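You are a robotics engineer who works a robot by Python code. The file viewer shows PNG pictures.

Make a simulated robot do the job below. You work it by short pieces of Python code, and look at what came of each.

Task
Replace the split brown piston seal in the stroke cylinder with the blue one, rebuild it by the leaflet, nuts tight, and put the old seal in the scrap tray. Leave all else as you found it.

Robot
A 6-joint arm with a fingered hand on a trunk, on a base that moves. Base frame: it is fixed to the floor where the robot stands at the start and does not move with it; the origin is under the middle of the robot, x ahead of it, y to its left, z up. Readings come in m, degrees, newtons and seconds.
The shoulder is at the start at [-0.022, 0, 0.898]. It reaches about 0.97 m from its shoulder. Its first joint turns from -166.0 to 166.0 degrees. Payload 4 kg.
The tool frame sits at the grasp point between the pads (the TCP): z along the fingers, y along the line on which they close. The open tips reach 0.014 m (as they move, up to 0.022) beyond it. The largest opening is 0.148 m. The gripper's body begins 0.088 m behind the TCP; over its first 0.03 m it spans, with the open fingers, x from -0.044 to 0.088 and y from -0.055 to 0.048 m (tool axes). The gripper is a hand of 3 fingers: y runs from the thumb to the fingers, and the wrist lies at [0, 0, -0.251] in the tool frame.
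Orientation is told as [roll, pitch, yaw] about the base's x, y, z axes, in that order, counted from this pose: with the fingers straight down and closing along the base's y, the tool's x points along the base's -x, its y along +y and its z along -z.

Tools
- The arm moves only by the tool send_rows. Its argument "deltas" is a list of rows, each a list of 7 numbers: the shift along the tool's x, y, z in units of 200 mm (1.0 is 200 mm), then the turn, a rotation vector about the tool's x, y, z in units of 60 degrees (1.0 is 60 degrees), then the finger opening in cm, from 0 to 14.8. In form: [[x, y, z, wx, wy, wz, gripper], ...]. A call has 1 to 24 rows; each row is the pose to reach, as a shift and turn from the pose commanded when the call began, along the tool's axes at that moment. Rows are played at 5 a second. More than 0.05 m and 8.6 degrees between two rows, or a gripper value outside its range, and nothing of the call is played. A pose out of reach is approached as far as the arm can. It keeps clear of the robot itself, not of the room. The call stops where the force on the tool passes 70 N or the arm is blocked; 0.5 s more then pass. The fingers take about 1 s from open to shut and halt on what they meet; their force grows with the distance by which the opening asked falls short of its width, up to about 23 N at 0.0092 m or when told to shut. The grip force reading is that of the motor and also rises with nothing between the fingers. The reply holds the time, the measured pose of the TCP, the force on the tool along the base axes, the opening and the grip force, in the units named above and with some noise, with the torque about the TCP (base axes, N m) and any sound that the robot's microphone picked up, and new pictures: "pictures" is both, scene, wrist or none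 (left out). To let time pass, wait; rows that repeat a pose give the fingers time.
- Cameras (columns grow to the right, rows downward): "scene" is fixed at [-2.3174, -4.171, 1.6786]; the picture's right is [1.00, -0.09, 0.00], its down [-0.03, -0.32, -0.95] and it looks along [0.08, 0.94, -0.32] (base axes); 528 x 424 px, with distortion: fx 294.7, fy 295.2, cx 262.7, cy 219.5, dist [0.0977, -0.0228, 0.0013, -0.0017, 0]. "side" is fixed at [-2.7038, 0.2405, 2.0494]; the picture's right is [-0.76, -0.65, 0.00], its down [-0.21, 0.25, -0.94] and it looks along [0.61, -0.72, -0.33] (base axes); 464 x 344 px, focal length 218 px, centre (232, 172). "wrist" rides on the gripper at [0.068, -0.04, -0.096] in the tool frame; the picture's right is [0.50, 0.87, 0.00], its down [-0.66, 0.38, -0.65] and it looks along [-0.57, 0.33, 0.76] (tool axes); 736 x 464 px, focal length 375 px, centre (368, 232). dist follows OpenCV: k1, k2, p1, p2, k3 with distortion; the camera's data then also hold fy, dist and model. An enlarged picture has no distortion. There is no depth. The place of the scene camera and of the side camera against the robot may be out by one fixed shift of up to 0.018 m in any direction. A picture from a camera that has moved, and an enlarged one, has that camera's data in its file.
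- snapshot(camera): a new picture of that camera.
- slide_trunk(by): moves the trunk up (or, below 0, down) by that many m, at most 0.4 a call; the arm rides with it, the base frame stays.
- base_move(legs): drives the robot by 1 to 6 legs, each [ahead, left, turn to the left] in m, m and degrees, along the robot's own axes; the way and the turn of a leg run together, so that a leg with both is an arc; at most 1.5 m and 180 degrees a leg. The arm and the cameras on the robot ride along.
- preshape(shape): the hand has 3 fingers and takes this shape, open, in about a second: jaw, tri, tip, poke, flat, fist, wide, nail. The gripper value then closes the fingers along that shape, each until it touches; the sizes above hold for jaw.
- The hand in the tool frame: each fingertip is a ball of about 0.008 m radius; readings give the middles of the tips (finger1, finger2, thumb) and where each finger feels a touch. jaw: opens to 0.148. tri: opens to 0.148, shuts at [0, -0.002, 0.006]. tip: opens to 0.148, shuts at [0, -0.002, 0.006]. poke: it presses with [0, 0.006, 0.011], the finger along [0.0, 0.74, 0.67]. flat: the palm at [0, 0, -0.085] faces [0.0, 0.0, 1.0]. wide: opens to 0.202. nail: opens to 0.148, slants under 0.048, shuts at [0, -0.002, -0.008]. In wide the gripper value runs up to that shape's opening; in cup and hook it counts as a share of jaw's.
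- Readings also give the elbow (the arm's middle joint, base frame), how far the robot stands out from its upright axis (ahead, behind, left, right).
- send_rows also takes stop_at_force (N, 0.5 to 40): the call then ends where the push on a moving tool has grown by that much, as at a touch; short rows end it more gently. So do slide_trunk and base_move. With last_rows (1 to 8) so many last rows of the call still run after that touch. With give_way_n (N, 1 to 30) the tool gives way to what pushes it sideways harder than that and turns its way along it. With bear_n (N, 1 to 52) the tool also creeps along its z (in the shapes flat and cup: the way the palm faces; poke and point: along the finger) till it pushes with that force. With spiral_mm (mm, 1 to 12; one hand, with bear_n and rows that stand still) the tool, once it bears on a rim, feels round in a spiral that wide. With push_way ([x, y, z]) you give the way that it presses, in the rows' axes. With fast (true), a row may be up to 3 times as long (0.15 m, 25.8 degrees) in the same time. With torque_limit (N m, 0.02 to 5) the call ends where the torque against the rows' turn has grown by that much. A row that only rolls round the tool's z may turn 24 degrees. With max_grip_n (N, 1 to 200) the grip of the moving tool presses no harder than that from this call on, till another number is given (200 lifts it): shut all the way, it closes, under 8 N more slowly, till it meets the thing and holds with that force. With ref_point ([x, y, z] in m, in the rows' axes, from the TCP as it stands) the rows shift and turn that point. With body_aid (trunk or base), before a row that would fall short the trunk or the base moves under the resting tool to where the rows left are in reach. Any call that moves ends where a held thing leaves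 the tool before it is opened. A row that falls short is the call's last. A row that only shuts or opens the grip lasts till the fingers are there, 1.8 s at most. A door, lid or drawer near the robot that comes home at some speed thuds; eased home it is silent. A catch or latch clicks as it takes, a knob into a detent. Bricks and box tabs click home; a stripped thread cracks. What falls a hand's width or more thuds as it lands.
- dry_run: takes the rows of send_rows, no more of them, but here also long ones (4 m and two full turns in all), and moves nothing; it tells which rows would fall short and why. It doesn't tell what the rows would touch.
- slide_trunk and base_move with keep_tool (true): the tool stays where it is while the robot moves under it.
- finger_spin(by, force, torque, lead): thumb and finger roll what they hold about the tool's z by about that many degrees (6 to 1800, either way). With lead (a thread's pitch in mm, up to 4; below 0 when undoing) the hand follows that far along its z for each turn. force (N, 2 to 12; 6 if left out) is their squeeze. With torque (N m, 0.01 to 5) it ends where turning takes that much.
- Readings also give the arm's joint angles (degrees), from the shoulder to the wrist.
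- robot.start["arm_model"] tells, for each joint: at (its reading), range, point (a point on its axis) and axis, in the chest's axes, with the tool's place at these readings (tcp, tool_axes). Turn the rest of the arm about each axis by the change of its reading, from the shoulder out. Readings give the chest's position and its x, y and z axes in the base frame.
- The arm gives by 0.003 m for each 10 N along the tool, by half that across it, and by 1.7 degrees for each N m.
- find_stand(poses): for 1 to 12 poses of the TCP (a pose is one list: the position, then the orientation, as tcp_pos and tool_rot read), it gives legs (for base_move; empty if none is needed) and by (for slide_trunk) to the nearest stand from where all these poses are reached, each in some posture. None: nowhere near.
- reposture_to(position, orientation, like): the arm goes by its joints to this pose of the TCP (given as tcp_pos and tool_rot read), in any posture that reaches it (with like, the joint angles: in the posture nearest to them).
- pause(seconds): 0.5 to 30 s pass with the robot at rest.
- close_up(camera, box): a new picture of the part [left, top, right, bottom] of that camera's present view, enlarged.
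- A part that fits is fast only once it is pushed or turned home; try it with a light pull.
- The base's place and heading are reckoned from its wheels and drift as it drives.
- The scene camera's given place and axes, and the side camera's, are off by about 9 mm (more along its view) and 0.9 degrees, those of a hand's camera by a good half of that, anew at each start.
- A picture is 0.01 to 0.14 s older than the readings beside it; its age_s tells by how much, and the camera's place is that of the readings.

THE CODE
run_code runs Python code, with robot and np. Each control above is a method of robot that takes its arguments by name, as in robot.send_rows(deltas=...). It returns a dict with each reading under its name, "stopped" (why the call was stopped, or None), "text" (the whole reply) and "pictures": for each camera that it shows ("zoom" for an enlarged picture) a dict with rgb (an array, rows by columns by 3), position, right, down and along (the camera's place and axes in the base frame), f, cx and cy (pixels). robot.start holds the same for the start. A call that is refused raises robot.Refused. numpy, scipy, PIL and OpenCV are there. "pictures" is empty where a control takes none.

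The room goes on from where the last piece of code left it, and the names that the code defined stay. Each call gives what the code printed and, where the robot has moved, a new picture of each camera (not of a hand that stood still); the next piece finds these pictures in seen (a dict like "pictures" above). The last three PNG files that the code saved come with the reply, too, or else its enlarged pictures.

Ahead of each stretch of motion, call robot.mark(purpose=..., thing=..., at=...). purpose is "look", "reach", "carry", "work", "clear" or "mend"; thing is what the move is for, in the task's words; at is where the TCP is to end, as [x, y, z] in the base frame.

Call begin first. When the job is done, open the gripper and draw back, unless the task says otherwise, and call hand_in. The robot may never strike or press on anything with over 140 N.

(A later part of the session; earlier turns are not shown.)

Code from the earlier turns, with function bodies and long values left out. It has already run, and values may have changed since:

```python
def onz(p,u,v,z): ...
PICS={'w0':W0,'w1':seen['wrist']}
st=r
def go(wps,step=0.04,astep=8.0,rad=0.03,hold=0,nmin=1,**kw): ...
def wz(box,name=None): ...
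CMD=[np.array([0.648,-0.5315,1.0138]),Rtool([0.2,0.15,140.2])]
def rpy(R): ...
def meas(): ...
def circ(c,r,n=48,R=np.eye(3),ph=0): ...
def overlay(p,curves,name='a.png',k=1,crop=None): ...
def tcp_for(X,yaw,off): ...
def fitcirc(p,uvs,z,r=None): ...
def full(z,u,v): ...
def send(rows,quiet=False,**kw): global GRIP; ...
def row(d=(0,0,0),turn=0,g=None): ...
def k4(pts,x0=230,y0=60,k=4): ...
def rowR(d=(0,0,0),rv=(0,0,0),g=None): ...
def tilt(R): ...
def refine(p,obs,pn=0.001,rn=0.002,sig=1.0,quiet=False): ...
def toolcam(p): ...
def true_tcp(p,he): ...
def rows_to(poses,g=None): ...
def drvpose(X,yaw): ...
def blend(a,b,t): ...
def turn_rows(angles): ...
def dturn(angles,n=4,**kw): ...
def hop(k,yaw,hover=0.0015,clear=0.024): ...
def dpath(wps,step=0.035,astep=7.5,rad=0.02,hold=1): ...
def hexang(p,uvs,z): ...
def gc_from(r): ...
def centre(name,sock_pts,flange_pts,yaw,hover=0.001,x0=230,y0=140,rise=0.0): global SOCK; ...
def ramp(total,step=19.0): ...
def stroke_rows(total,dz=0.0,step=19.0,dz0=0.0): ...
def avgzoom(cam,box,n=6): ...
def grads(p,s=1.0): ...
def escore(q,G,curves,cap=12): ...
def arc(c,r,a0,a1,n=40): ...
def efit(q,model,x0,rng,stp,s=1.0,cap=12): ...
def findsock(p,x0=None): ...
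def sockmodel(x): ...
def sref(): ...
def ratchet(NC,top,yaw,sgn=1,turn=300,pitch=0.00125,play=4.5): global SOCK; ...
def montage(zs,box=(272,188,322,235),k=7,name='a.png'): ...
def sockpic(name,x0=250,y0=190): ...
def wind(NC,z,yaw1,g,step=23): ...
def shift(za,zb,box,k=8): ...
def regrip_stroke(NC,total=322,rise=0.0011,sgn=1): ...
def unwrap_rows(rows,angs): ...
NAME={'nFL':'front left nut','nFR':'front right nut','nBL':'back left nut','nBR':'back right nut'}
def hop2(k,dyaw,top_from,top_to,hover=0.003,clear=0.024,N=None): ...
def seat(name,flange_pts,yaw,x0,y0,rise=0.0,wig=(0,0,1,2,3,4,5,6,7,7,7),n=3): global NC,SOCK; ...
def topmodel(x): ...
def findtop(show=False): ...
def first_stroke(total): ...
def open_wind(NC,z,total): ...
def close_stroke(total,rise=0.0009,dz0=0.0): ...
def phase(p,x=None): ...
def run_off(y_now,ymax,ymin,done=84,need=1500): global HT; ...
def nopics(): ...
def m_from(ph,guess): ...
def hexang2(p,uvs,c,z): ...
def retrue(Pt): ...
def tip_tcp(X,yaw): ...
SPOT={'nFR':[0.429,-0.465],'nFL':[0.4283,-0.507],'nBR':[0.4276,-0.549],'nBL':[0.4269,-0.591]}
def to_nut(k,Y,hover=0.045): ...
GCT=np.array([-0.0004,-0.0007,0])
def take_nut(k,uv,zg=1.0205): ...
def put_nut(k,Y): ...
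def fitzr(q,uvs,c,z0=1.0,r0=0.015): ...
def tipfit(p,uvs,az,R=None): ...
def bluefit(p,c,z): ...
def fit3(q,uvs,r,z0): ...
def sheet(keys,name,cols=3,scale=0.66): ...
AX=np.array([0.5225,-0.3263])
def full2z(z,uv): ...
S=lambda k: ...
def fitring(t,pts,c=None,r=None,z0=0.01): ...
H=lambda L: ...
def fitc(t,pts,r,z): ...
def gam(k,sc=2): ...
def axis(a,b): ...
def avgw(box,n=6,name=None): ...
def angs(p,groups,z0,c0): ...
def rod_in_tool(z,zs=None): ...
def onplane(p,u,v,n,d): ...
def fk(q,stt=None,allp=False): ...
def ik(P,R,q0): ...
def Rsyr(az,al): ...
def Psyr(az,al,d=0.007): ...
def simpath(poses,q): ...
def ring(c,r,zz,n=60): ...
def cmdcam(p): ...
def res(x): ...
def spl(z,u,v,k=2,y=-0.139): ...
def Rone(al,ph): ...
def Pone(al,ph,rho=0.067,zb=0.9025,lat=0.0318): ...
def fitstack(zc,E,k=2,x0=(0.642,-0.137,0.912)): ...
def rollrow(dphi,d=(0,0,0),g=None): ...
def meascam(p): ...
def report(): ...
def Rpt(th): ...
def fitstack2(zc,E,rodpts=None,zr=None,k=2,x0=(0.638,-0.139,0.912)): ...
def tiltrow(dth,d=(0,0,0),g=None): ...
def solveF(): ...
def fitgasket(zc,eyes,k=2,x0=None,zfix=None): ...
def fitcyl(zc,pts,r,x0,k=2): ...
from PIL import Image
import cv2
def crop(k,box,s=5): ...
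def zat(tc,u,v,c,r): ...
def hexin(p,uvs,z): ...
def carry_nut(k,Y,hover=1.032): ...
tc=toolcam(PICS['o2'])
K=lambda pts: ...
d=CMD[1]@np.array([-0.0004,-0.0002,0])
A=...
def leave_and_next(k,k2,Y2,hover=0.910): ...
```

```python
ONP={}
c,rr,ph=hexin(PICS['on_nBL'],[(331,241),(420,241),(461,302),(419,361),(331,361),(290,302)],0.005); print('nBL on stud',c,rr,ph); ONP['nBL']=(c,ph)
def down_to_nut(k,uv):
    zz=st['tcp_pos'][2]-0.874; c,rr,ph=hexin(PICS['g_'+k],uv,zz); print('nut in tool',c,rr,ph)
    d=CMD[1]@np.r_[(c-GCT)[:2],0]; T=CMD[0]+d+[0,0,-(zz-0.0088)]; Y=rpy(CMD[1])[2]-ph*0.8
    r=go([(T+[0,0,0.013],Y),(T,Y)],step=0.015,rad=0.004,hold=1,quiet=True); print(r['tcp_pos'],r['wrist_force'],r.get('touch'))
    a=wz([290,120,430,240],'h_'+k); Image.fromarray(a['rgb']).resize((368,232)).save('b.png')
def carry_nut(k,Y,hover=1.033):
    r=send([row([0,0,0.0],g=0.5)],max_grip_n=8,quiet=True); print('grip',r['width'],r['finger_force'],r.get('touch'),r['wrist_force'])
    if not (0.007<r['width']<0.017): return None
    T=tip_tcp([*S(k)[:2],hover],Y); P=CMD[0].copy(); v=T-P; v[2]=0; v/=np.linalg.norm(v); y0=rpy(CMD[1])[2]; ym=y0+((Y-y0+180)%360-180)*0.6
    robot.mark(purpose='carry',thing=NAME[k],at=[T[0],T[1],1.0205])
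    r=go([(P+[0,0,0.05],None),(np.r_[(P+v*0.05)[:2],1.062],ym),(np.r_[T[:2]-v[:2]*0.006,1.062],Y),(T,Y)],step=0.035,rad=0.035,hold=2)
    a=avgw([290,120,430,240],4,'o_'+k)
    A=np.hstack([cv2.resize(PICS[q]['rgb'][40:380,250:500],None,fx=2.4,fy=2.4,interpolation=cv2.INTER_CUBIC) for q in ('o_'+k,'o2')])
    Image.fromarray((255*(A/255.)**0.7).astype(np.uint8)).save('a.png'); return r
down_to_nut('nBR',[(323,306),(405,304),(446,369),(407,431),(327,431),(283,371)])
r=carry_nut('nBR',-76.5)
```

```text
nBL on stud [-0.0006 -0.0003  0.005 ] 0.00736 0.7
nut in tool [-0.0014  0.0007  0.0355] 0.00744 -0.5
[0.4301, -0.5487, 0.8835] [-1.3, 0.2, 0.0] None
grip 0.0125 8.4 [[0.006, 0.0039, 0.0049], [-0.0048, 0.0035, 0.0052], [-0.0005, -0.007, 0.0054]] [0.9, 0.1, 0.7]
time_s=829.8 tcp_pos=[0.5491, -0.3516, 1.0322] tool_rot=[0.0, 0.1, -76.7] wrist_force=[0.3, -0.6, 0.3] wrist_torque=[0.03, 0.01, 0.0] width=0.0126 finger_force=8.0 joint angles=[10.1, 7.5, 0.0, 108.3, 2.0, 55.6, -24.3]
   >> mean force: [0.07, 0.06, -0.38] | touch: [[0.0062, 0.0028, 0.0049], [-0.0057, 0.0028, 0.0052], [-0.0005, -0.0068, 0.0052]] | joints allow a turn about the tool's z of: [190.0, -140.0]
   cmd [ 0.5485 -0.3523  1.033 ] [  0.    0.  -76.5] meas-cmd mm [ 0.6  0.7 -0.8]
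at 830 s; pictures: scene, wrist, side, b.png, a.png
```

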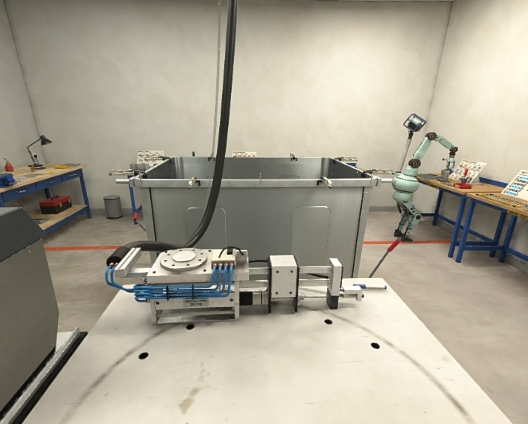

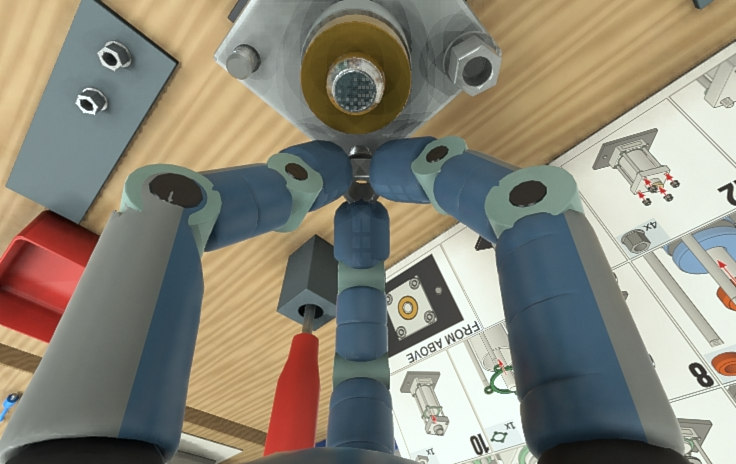

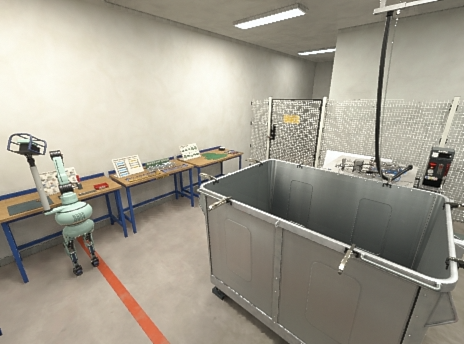

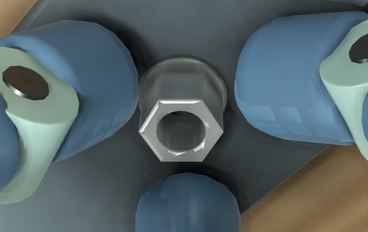

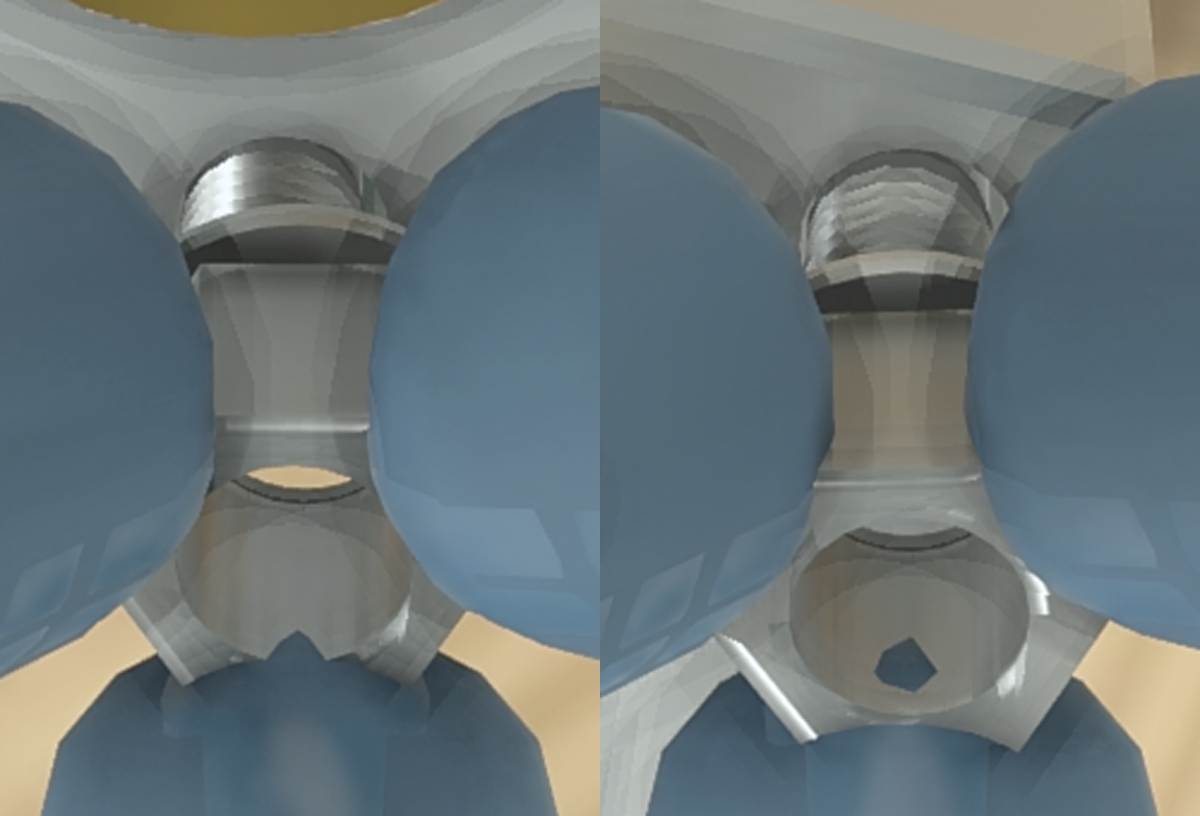

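```python
K0=lambda pts:[(x/2.4+250,y/2.4+40) for x,y in pts]
def offs(k,flange,stud,ztop):
    tc=toolcam(PICS['o_'+k]); f=fitcirc(tc,K0(flange),ztop+0.011,0.0085); zc=st['tcp_pos'][2]-0.9965
    s_=fitcirc(tc,K0(stud),zc,0.004); print('nut',f,'stud',s_,'off mm',(s_[0]-f[0])*1000); return s_[0]-f[0]
for zt in (0.0075,0.0085,0.0095): o=offs('nBR',[(292,207),(230,218),(355,214),(183,241),(405,231)],[(270,152),(225,163),(320,166),(185,215),(358,205)],zt)
tc=toolcam(PICS['o_nBR'])
for z in (0.0075,0.0085,0.0095): print(z,fitcirc(tc,K0([(175,560),(410,560),(293,465),(215,492),(372,492)]),z))
```

```text
nut (array([ 0.0001, -0.0008]), 7.288956812771981e-05) stud (array([-0.0028, -0.001 ]), 0.00011059224440483628) off mm [-2.9654 -0.179 ]
nut (array([-0.0004, -0.0005]), 6.842171270238229e-05) stud (array([-0.0028, -0.001 ]), 0.00011059224440483628) off mm [-2.4736 -0.4318]
nut (array([-0.0008, -0.0003]), 6.385175164083309e-05) stud (array([-0.0028, -0.001 ]), 0.00011059224440483628) off mm [-1.982  -0.6846]
0.0075 (array([ 0.0002, -0.0011,  0.0042]), 6.634687275798839e-05)
0.0085 (array([-0.0004, -0.0008,  0.0043]), 6.698807362950487e-05)
0.0095 (array([-0.001 , -0.0005,  0.0043]), 6.76292928351906e-05)
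at 830 s; pictures: none, as the robot has not moved
```

```python
def set_nut(k,o,depth=0.015):
    d=CMD[1]@np.r_[o,0]
    rows=[row(d+[0,0,-0.0005]),row(d+[0,0,-0.002])]+[row(d+[0,0,-dz]) for dz in np.linspace(0.004,depth,7)]
    r=send(rows,stop_at_force=3)
    a=avgw([290,120,430,240],4,'p_'+k)
    A=np.hstack([cv2.resize(PICS[q]['rgb'][40:380,250:500],None,fx=2.4,fy=2.4,interpolation=cv2.INTER_CUBIC) for q in ('p_'+k,'o4')])
    Image.fromarray((255*(A/255.)**0.7).astype(np.uint8)).save('a.png')
set_nut('nBR',[-0.0020,-0.0006],0.014)
```

```text
time_s=832.3 tcp_pos=[0.5474, -0.3538, 1.0223] tool_rot=[0.0, 0.1, -76.7] wrist_force=[0.5, 0.8, 1.8] wrist_torque=[0.02, 0.01, 0.02] width=0.0125 finger_force=7.7 joint angles=[10.4, 8.3, 0.0, 109.2, 2.1, 53.9, -24.7]
   >> touch: [[0.0054, 0.004, 0.005], [-0.004, 0.0033, 0.0057], [0.0, -0.0061, 0.0051]] | joints allow a turn about the tool's z of: [190.0, -140.0] | stopped in row 9: the force on the tool changed by as much as was asked; the commanded pose now lies on the row's line, as far along as the tool got
   STOPPED stopped in row 9: the force on the tool changed by as much as was asked; the commanded pose now lies on the row's line, as far along as the tool got
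   cmd [ 0.5484 -0.3544  1.0223] [  0.    0.  -76.5] meas-cmd mm [-1.   0.6 -0. ]
at 832 s; pictures: scene, wrist, side, a.png
```

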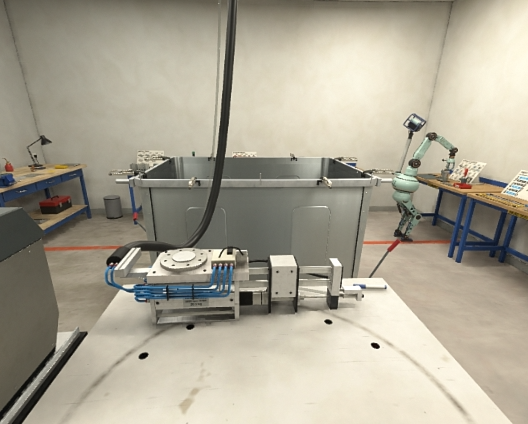

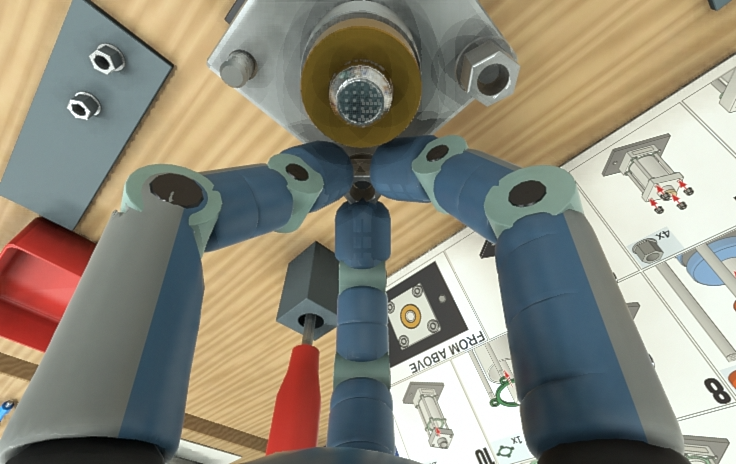

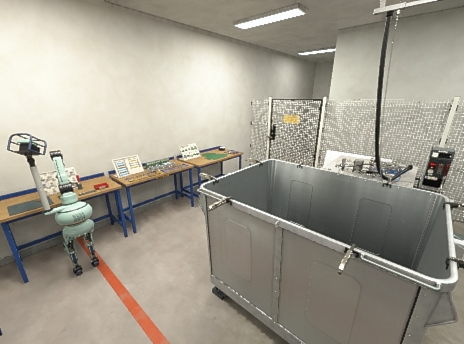

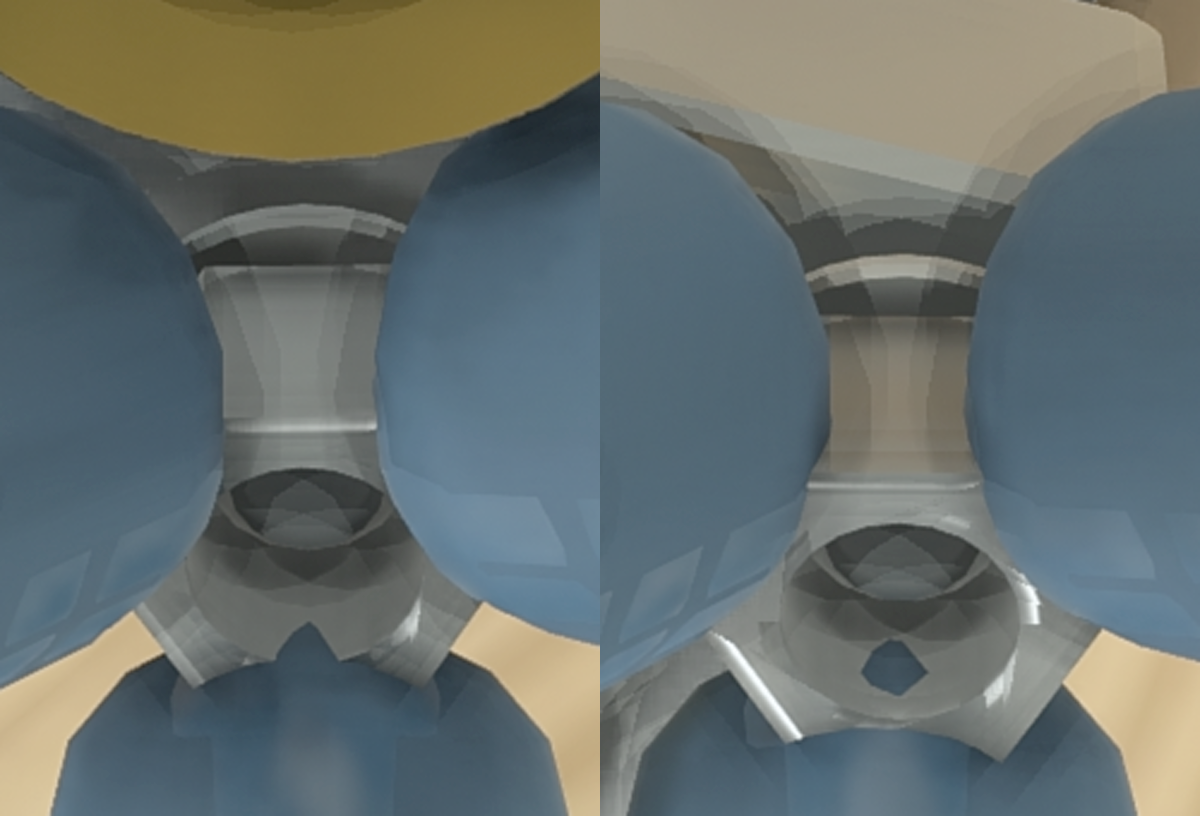

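```python
leave_and_next('nBR','nFR',-46.5)
```

```text
open [0.5474, -0.3538, 1.0223] [0.0, 0.1, -76.7] [0.7, -0.6, 0.3] 0.0215 None
time_s=835.8 tcp_pos=[0.4292, -0.4634, 0.909] tool_rot=[-0.1, 0.1, -46.6] wrist_force=[0.2, -0.7, 0.4] wrist_torque=[-0.01, 0.0, 0.02] width=0.0215 finger_force=0.1 joint angles=[30.9, 12.2, 0.0, 129.8, 8.8, 30.8, -81.5]
   >> joints allow a turn about the tool's z of: [250.0, -90.0]
   cmd [ 0.4292 -0.4647  0.91  ] [  0.    0.  -46.5] meas-cmd mm [-0.   1.3 -1. ]
at 836 s; pictures: scene, wrist, side, b.png, a.png
```

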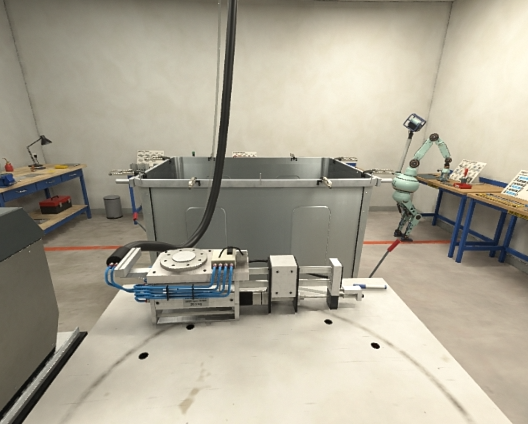

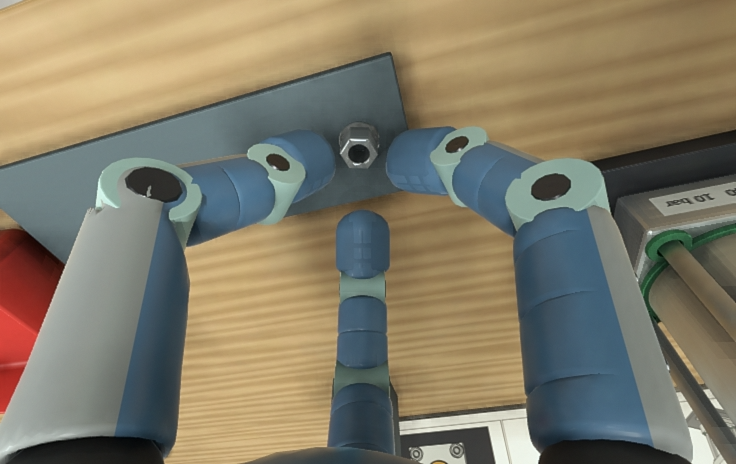

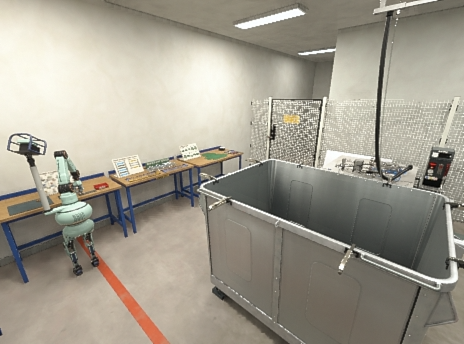

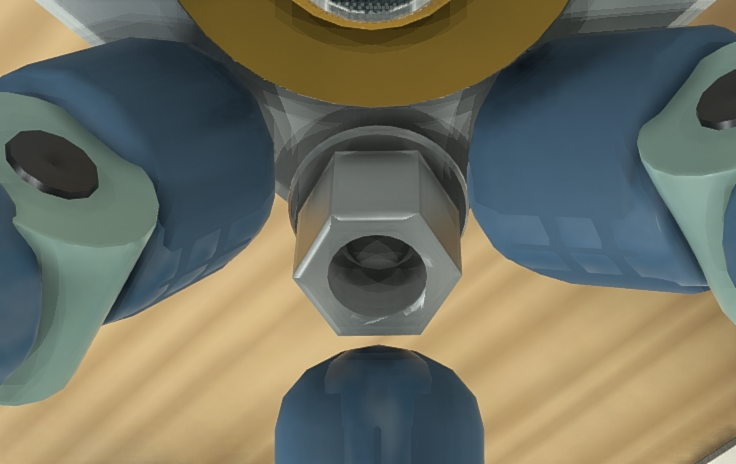

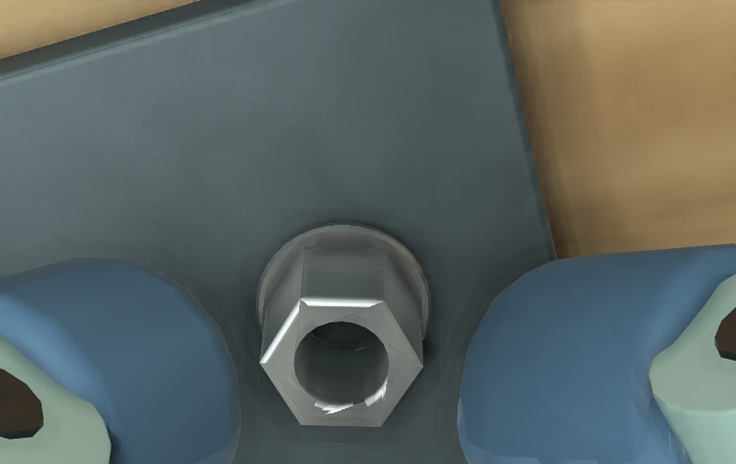

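```python
c,rr,ph=hexin(PICS['on_nBR'],[(332,215),(420,214),(462,274),(421,335),(337,336),(292,276)],0.009); print('nBR on stud',c,rr,ph); ONP['nBR']=(c,ph)
down_to_nut('nFR',[(300,298),(382,300),(424,366),(382,427),(301,426),(259,363)])
r=carry_nut('nFR',-46.5)
```

```text
nBR on stud [-0.0006 -0.0002  0.009 ] 0.00746 -0.4
nut in tool [-0.0018 -0.0016  0.035 ] 0.00747 1.3
[0.43, -0.4652, 0.8839] [-0.8, 0.3, 0.1] None
grip 0.0111 7.9 [[0.0056, 0.0032, 0.0051], [-0.0045, 0.0034, 0.0053], [-0.0003, -0.0075, 0.0044]] [0.6, 0.2, -0.4]
time_s=840.2 tcp_pos=[0.4951, -0.3504, 1.0327] tool_rot=[-0.1, -0.1, -46.4] wrist_force=[0.0, 0.2, 1.1] wrist_torque=[-0.03, -0.01, 0.0] width=0.0111 finger_force=8.3 joint angles=[11.3, 0.4, 0.0, 118.3, 2.0, 52.6, -55.8]
   >> mean force: [0.18, -0.15, -0.24] | touch: [[0.0054, 0.003, 0.0053], [-0.0046, 0.0028, 0.005], [0.0005, -0.0067, 0.0049]] | joints allow a turn about the tool's z of: [220.0, -110.0]
   cmd [ 0.4962 -0.351   1.033 ] [  0.    0.  -46.5] meas-cmd mm [-1.1  0.6 -0.3]
at 840 s; pictures: scene, wrist, side, b.png, a.png
```

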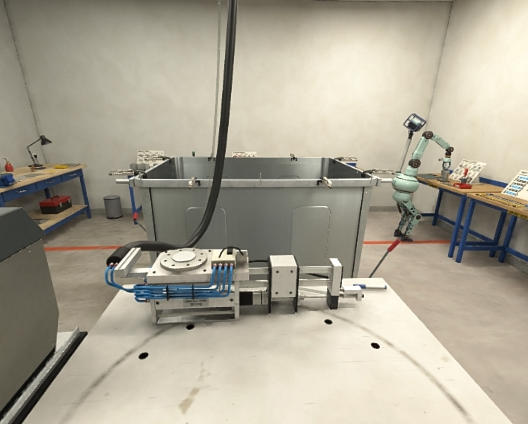

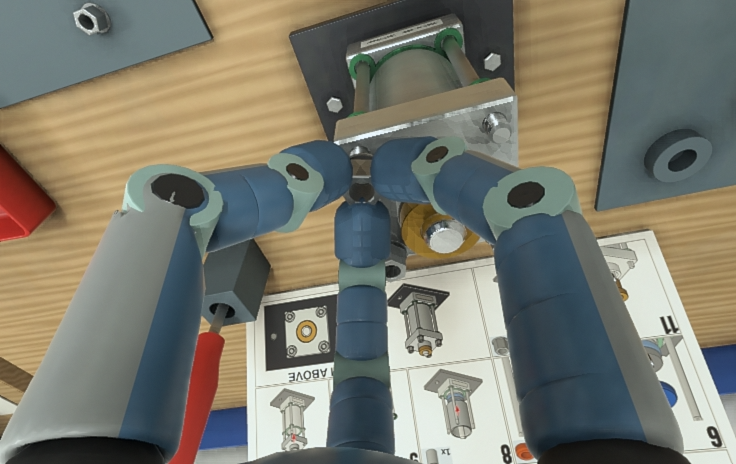

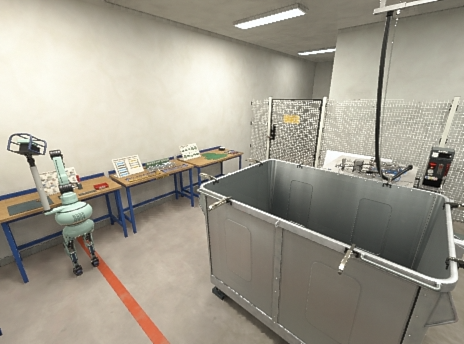

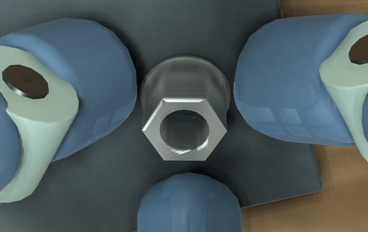

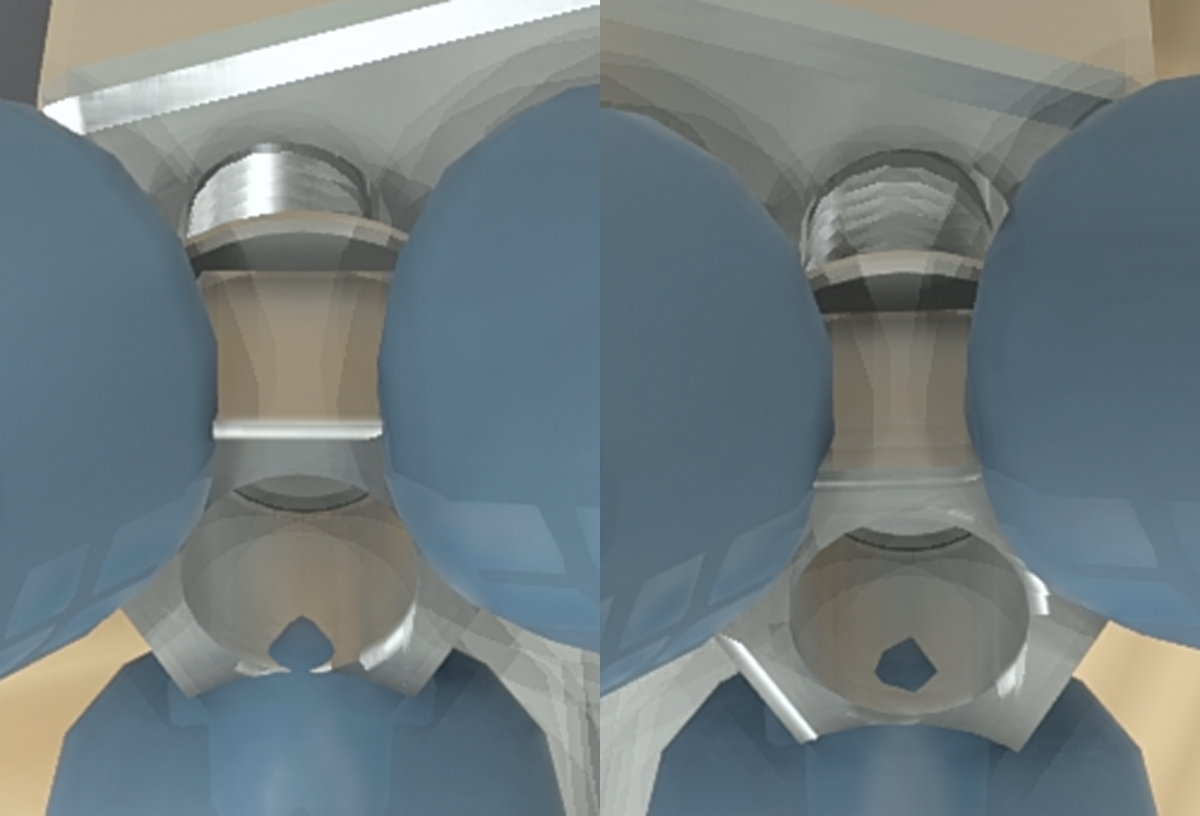

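```python
o=offs('nFR',[(300,213),(235,222),(365,222),(187,240),(410,237)],[(277,153),(230,165),(325,167),(190,220),(365,210)],0.0088)
set_nut('nFR',o*0.85,0.0145)
```

```text
nut (array([-0.0007, -0.0004]), 3.203443994535468e-05) stud (array([-0.003 , -0.0006]), 0.00011143085336994029) off mm [-2.2915 -0.1825]
time_s=842.7 tcp_pos=[0.4967, -0.3526, 1.0209] tool_rot=[0.0, -0.1, -46.4] wrist_force=[-0.9, 1.0, 1.0] wrist_torque=[-0.01, 0.03, 0.0] width=0.0112 finger_force=8.4 joint angles=[11.5, 1.6, 0.0, 119.0, 2.2, 50.7, -56.1]
   >> touch: [[0.006, 0.0031, 0.005], [-0.0053, 0.0027, 0.0052], [-0.0004, -0.0071, 0.0051]] | joints allow a turn about the tool's z of: [220.0, -110.0] | stopped in row 9: the force on the tool changed by as much as was asked; the commanded pose now lies on the row's line, as far along as the tool got
   STOPPED stopped in row 9: the force on the tool changed by as much as was asked; the commanded pose now lies on the row's line, as far along as the tool got
   cmd [ 0.4975 -0.3525  1.0209] [  0.    0.  -46.5] meas-cmd mm [-0.8 -0.1  0. ]
at 843 s; pictures: scene, wrist, side, a.png
```

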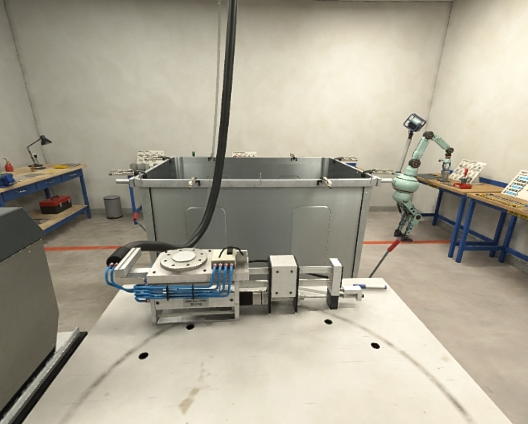

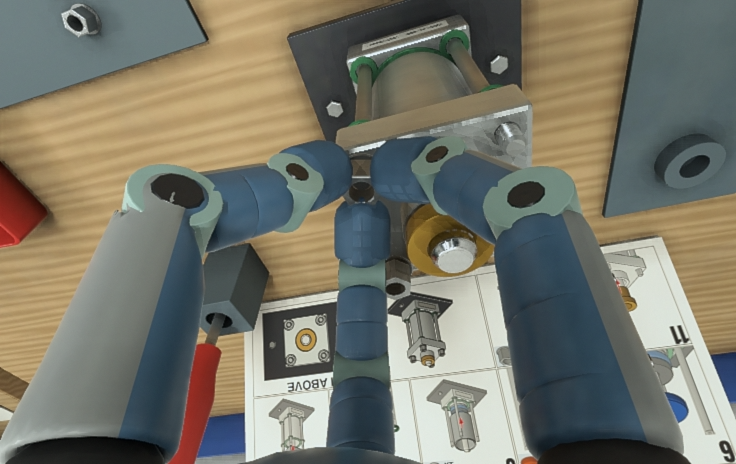

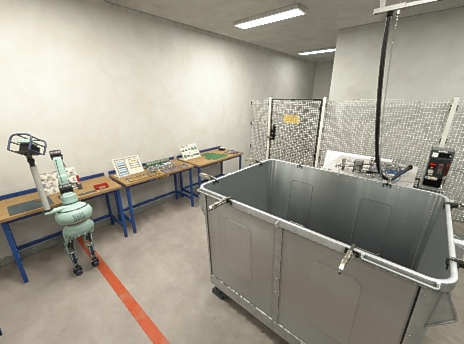

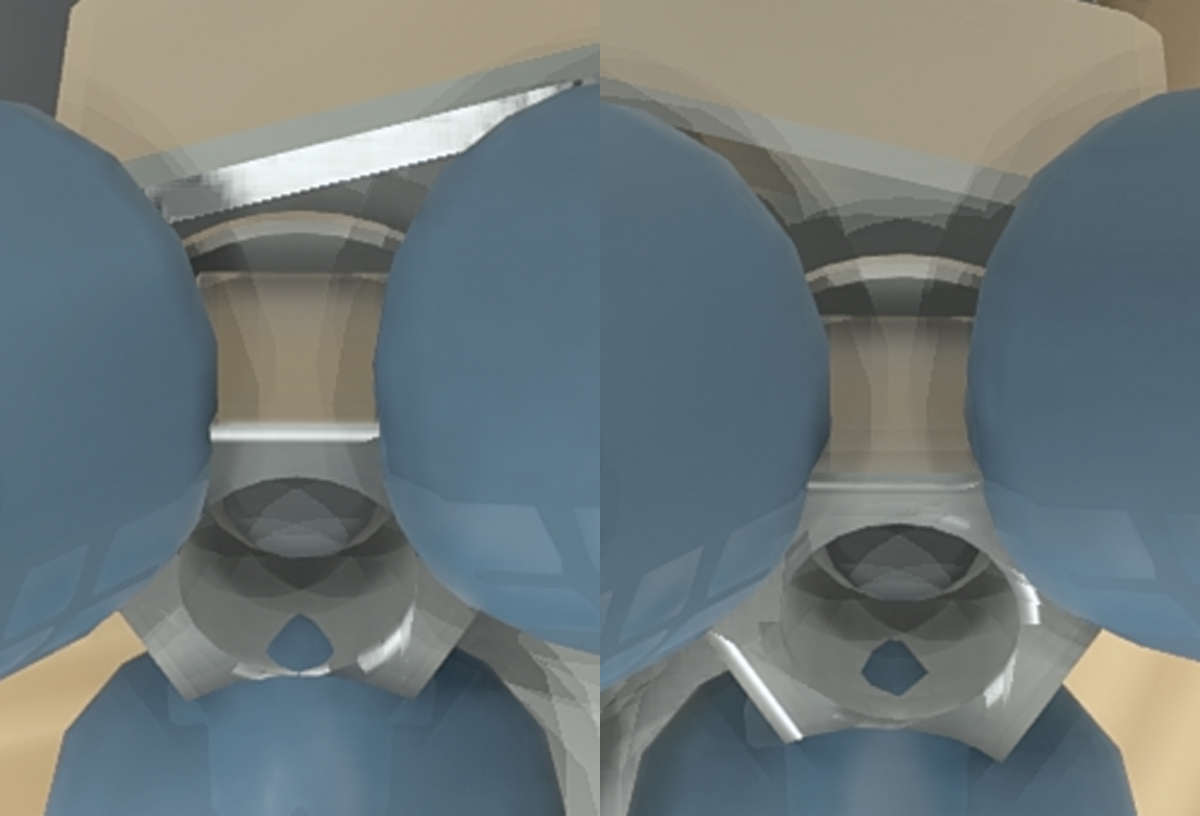

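```python
leave_and_next('nFR','nFL',-30)
```

```text
open [0.4967, -0.3526, 1.0205] [0.0, -0.1, -46.4] [0.2, 0.0, -1.1] 0.0231 None
time_s=845.9 tcp_pos=[0.4288, -0.5058, 0.9095] tool_rot=[0.2, 0.3, -30.1] wrist_force=[0.3, 0.5, -0.4] wrist_torque=[0.01, -0.01, 0.02] width=0.0205 finger_force=0.1 joint angles=[36.6, 15.1, 0.0, 125.3, 10.1, 33.3, -104.5]
   >> joints allow a turn about the tool's z of: [270.0, -70.0]
   cmd [ 0.4283 -0.5067  0.91  ] [  0.   0. -30.] meas-cmd mm [ 0.5  0.9 -0.5]
at 846 s; pictures: scene, wrist, side, b.png, a.png
```

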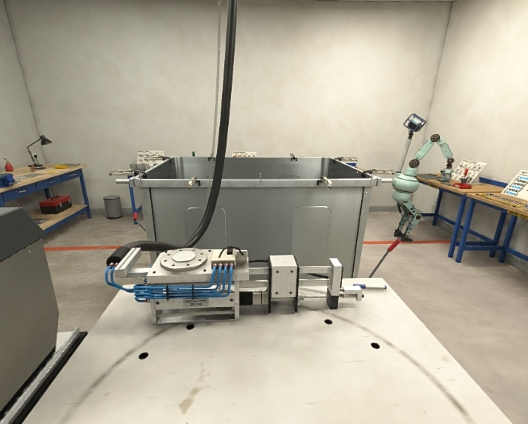

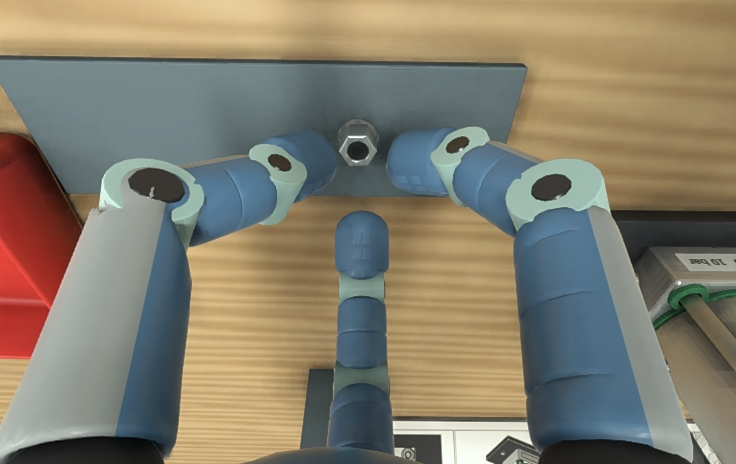

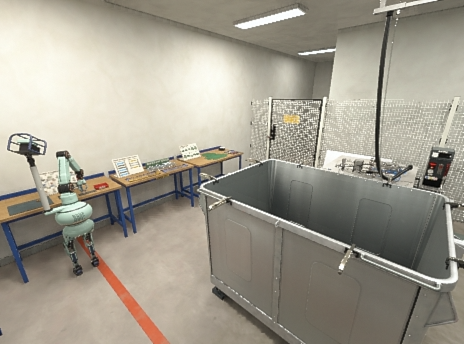

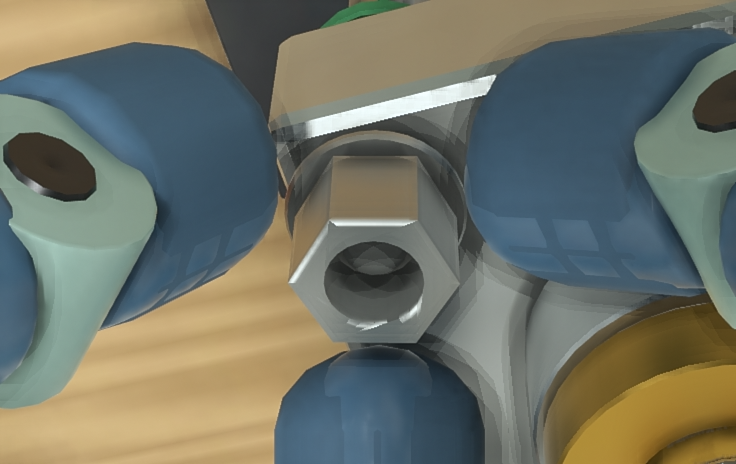

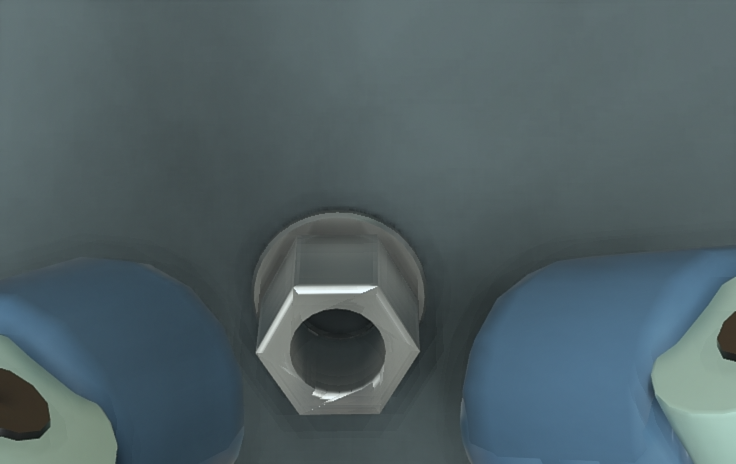

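```python
c,rr,ph=hexin(PICS['on_nFR'],[(330,220),(417,220),(459,282),(417,343),(332,342),(289,282)],0.008); print('nFR on stud',c,rr,ph); ONP['nFR']=(c,ph)
down_to_nut('nFL',[(295,286),(379,286),(420,351),(380,414),(299,414),(255,352)])
r=carry_nut('nFL',-16.5)
```

```text
nFR on stud [-0.0007 -0.0005  0.008 ] 0.00748 0.5
nut in tool [-0.001  -0.0023  0.0355] 0.00746 0.2
[0.4297, -0.5078, 0.8835] [0.4, 0.5, -0.4] None
grip 0.0095 8.1 [[0.0072, 0.0039, 0.0055], [-0.0064, 0.003, 0.004], [-0.0003, -0.0047, 0.0051]] [0.5, 0.8, -0.6]
time_s=850.4 tcp_pos=[0.4962, -0.2968, 1.0334] tool_rot=[-0.1, -0.3, -16.2] wrist_force=[0.1, -0.3, 0.4] wrist_torque=[-0.03, 0.0, 0.02] width=0.0097 finger_force=8.1 joint angles=[2.8, -0.6, 0.0, 119.4, 0.4, 52.3, -76.6]
   >> mean force: [0.68, 0.01, -0.25] | touch: [[0.0056, 0.0042, 0.0058], [-0.0071, 0.0024, 0.0047], [0.0003, -0.005, 0.0042]] | joints allow a turn about the tool's z of: [250.0, -90.0]
   cmd [ 0.4967 -0.2989  1.033 ] [  0.    0.  -16.5] meas-cmd mm [-0.5  2.1  0.4]
at 850 s; pictures: scene, wrist, side, b.png, a.png
```

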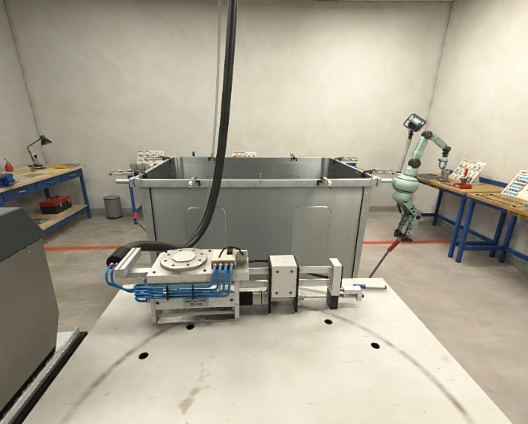

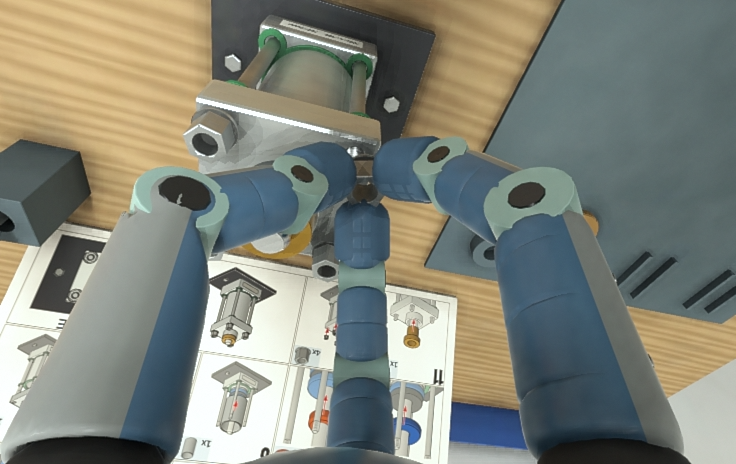

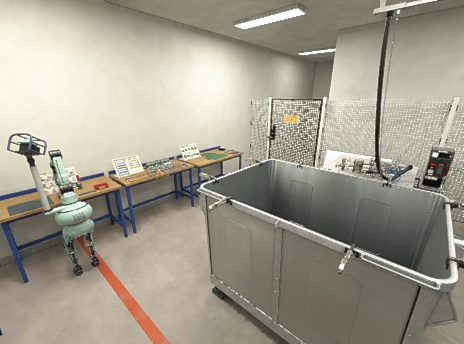

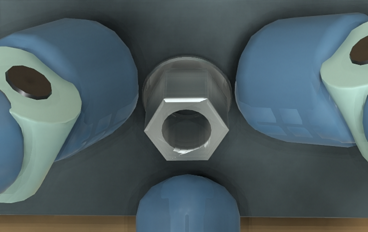

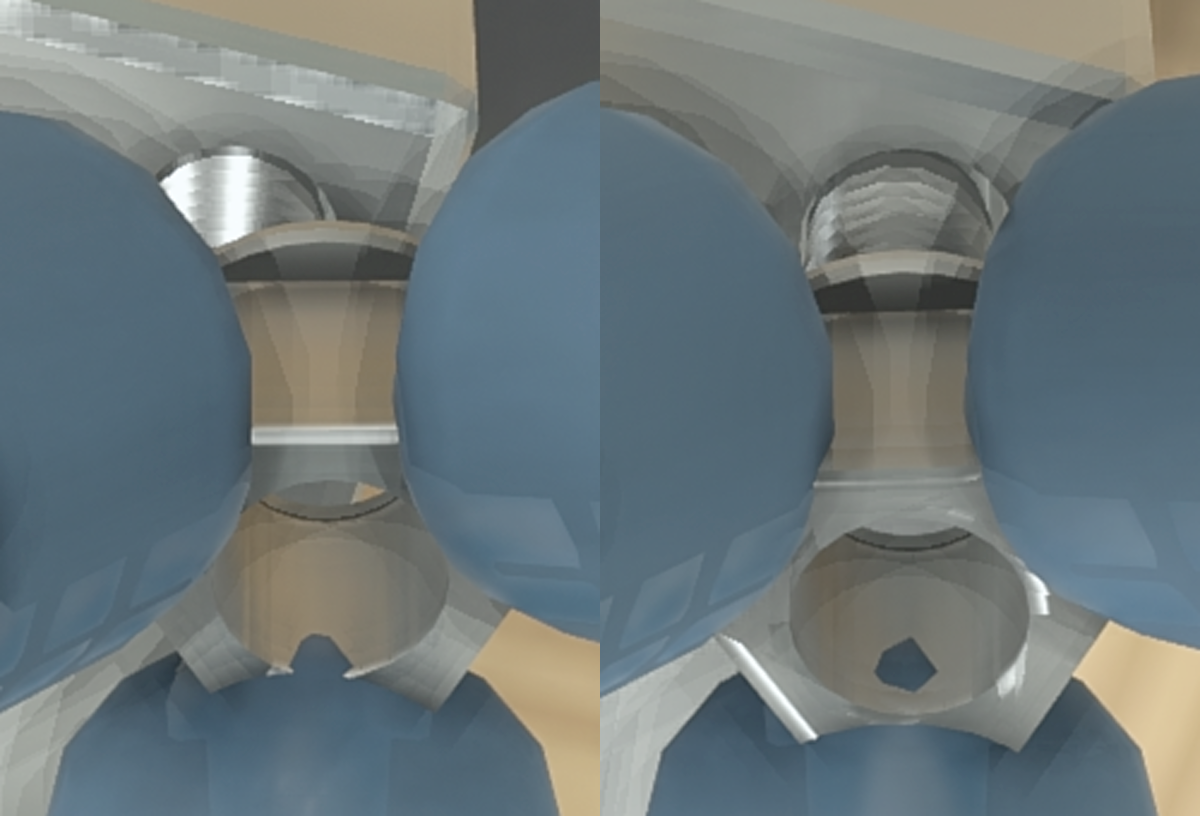

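```python
o=offs('nFL',[(328,222),(262,232),(390,230),(218,252),(415,240)],[(232,153),(188,165),(280,167),(163,186),(320,215)],0.0086)
d=CMD[1]@np.r_[o*0.88,0]
r=send([row(d*0.7+[0,0,-0.001]),row(d+[0,0,-0.002]),row(d+[0,0,-0.002])])
k='nFL'; a=avgw([290,120,430,240],4,'o_'+k)
A=np.hstack([cv2.resize(PICS[q]['rgb'][40:380,250:500],None,fx=2.4,fy=2.4,interpolation=cv2.INTER_CUBIC) for q in ('o_'+k,'o2')])
Image.fromarray((255*(A/255.)**0.7).astype(np.uint8)).save('a.png')
```

```text
nut (array([-0.0004,  0.0007]), 7.410785777155031e-05) stud (array([-0.0043, -0.0021]), 0.00010736408630169581) off mm [-3.8895 -2.8118]
time_s=851.1 tcp_pos=[0.4983, -0.3011, 1.0332] tool_rot=[0.0, -0.1, -16.3] wrist_force=[0.4, 0.0, -0.4] wrist_torque=[-0.01, 0.01, -0.02] width=0.0097 finger_force=7.8 joint angles=[3.5, 0.0, 0.0, 118.9, 0.6, 52.1, -77.3]
   >> touch: [[0.0057, 0.004, 0.0062], [-0.0057, 0.003, 0.0048], [0.0001, -0.0055, 0.0045]] | joints allow a turn about the tool's z of: [250.0, -90.0]
   cmd [ 0.4993 -0.3023  1.031 ] [  0.    0.  -16.5] meas-cmd mm [-1.   1.2  2.2]
at 851 s; pictures: scene, wrist, side, a.png
```

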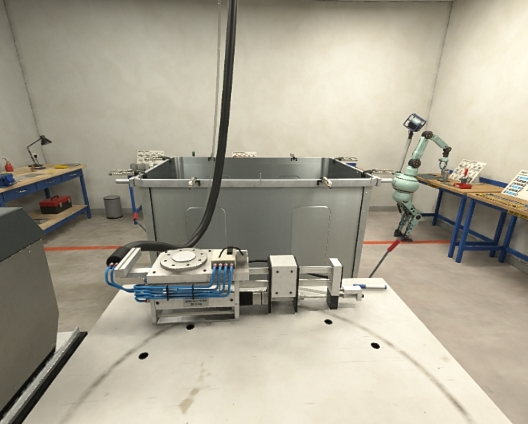

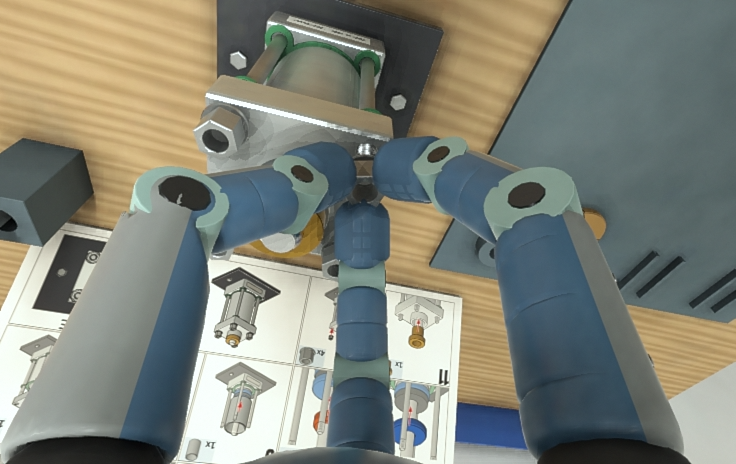

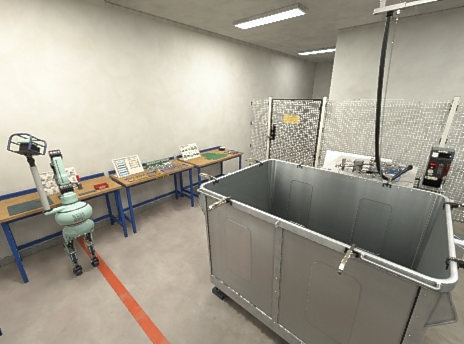

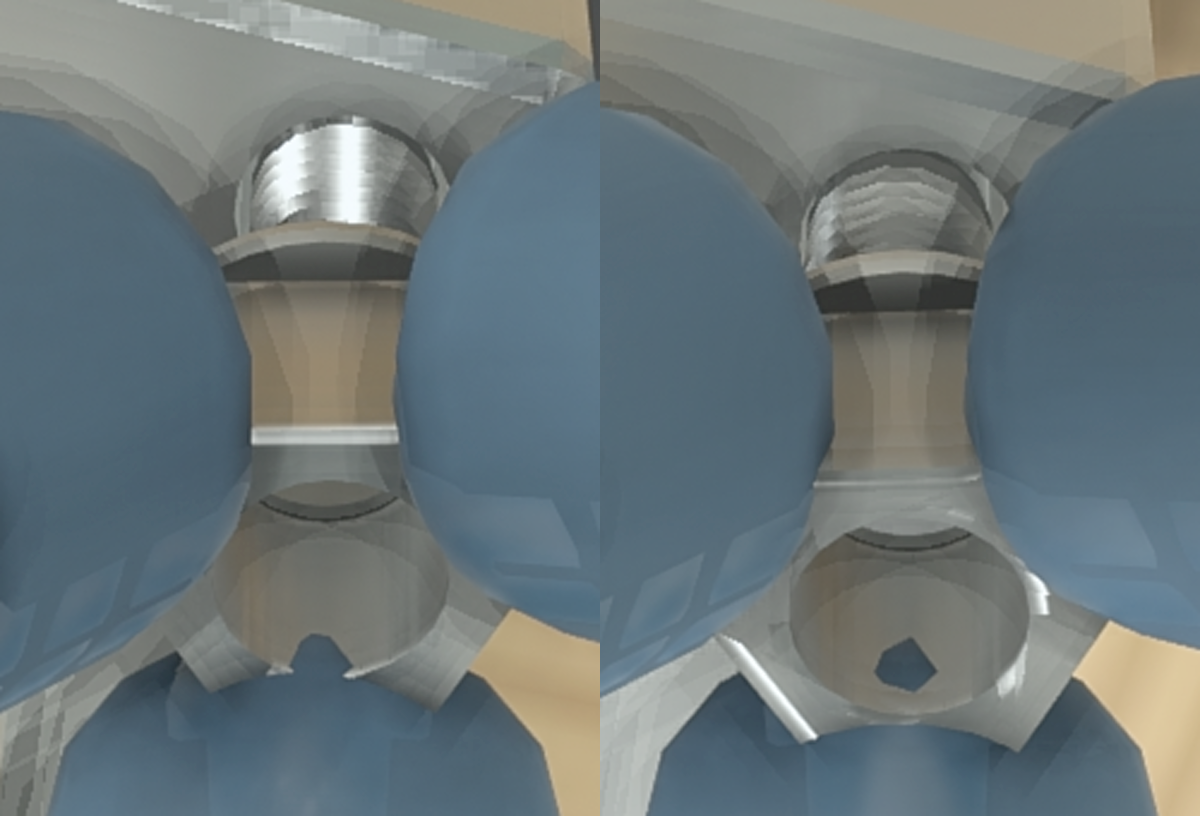

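```python
o=offs('nFL',[(328,222),(262,232),(390,230),(218,252),(415,240)],[(343,125),(297,137),(392,138),(254,190),(436,190)],0.0086)
set_nut('nFL',o*0.85,0.013)
```

```text
nut (array([-0.0004,  0.0007]), 7.410785777155031e-05) stud (array([-0.0007,  0.0013]), 3.504530362772457e-05) off mm [-0.2249  0.618 ]
time_s=853.2 tcp_pos=[0.4994, -0.301, 1.0221] tool_rot=[-0.1, -0.1, -16.3] wrist_force=[-2.7, 0.1, -0.1] wrist_torque=[0.01, 0.0, -0.01] width=0.0089 finger_force=8.0 joint angles=[3.4, 0.7, 0.0, 119.7, 0.6, 50.7, -77.2]
   >> touch: [[0.0064, 0.0029, 0.0058], [-0.0053, 0.0018, 0.0065], [0.0001, -0.0049, 0.0062]] | joints allow a turn about the tool's z of: [250.0, -90.0] | stopped in row 8: the force on the tool changed by as much as was asked; the commanded pose now lies on the row's line, as far along as the tool got
   STOPPED stopped in row 8: the force on the tool changed by as much as was asked; the commanded pose now lies on the row's line, as far along as the tool got
   cmd [ 0.4997 -0.3018  1.0221] [  0.    0.  -16.5] meas-cmd mm [-0.3  0.8 -0. ]
at 853 s; pictures: scene, wrist, side, a.png
```

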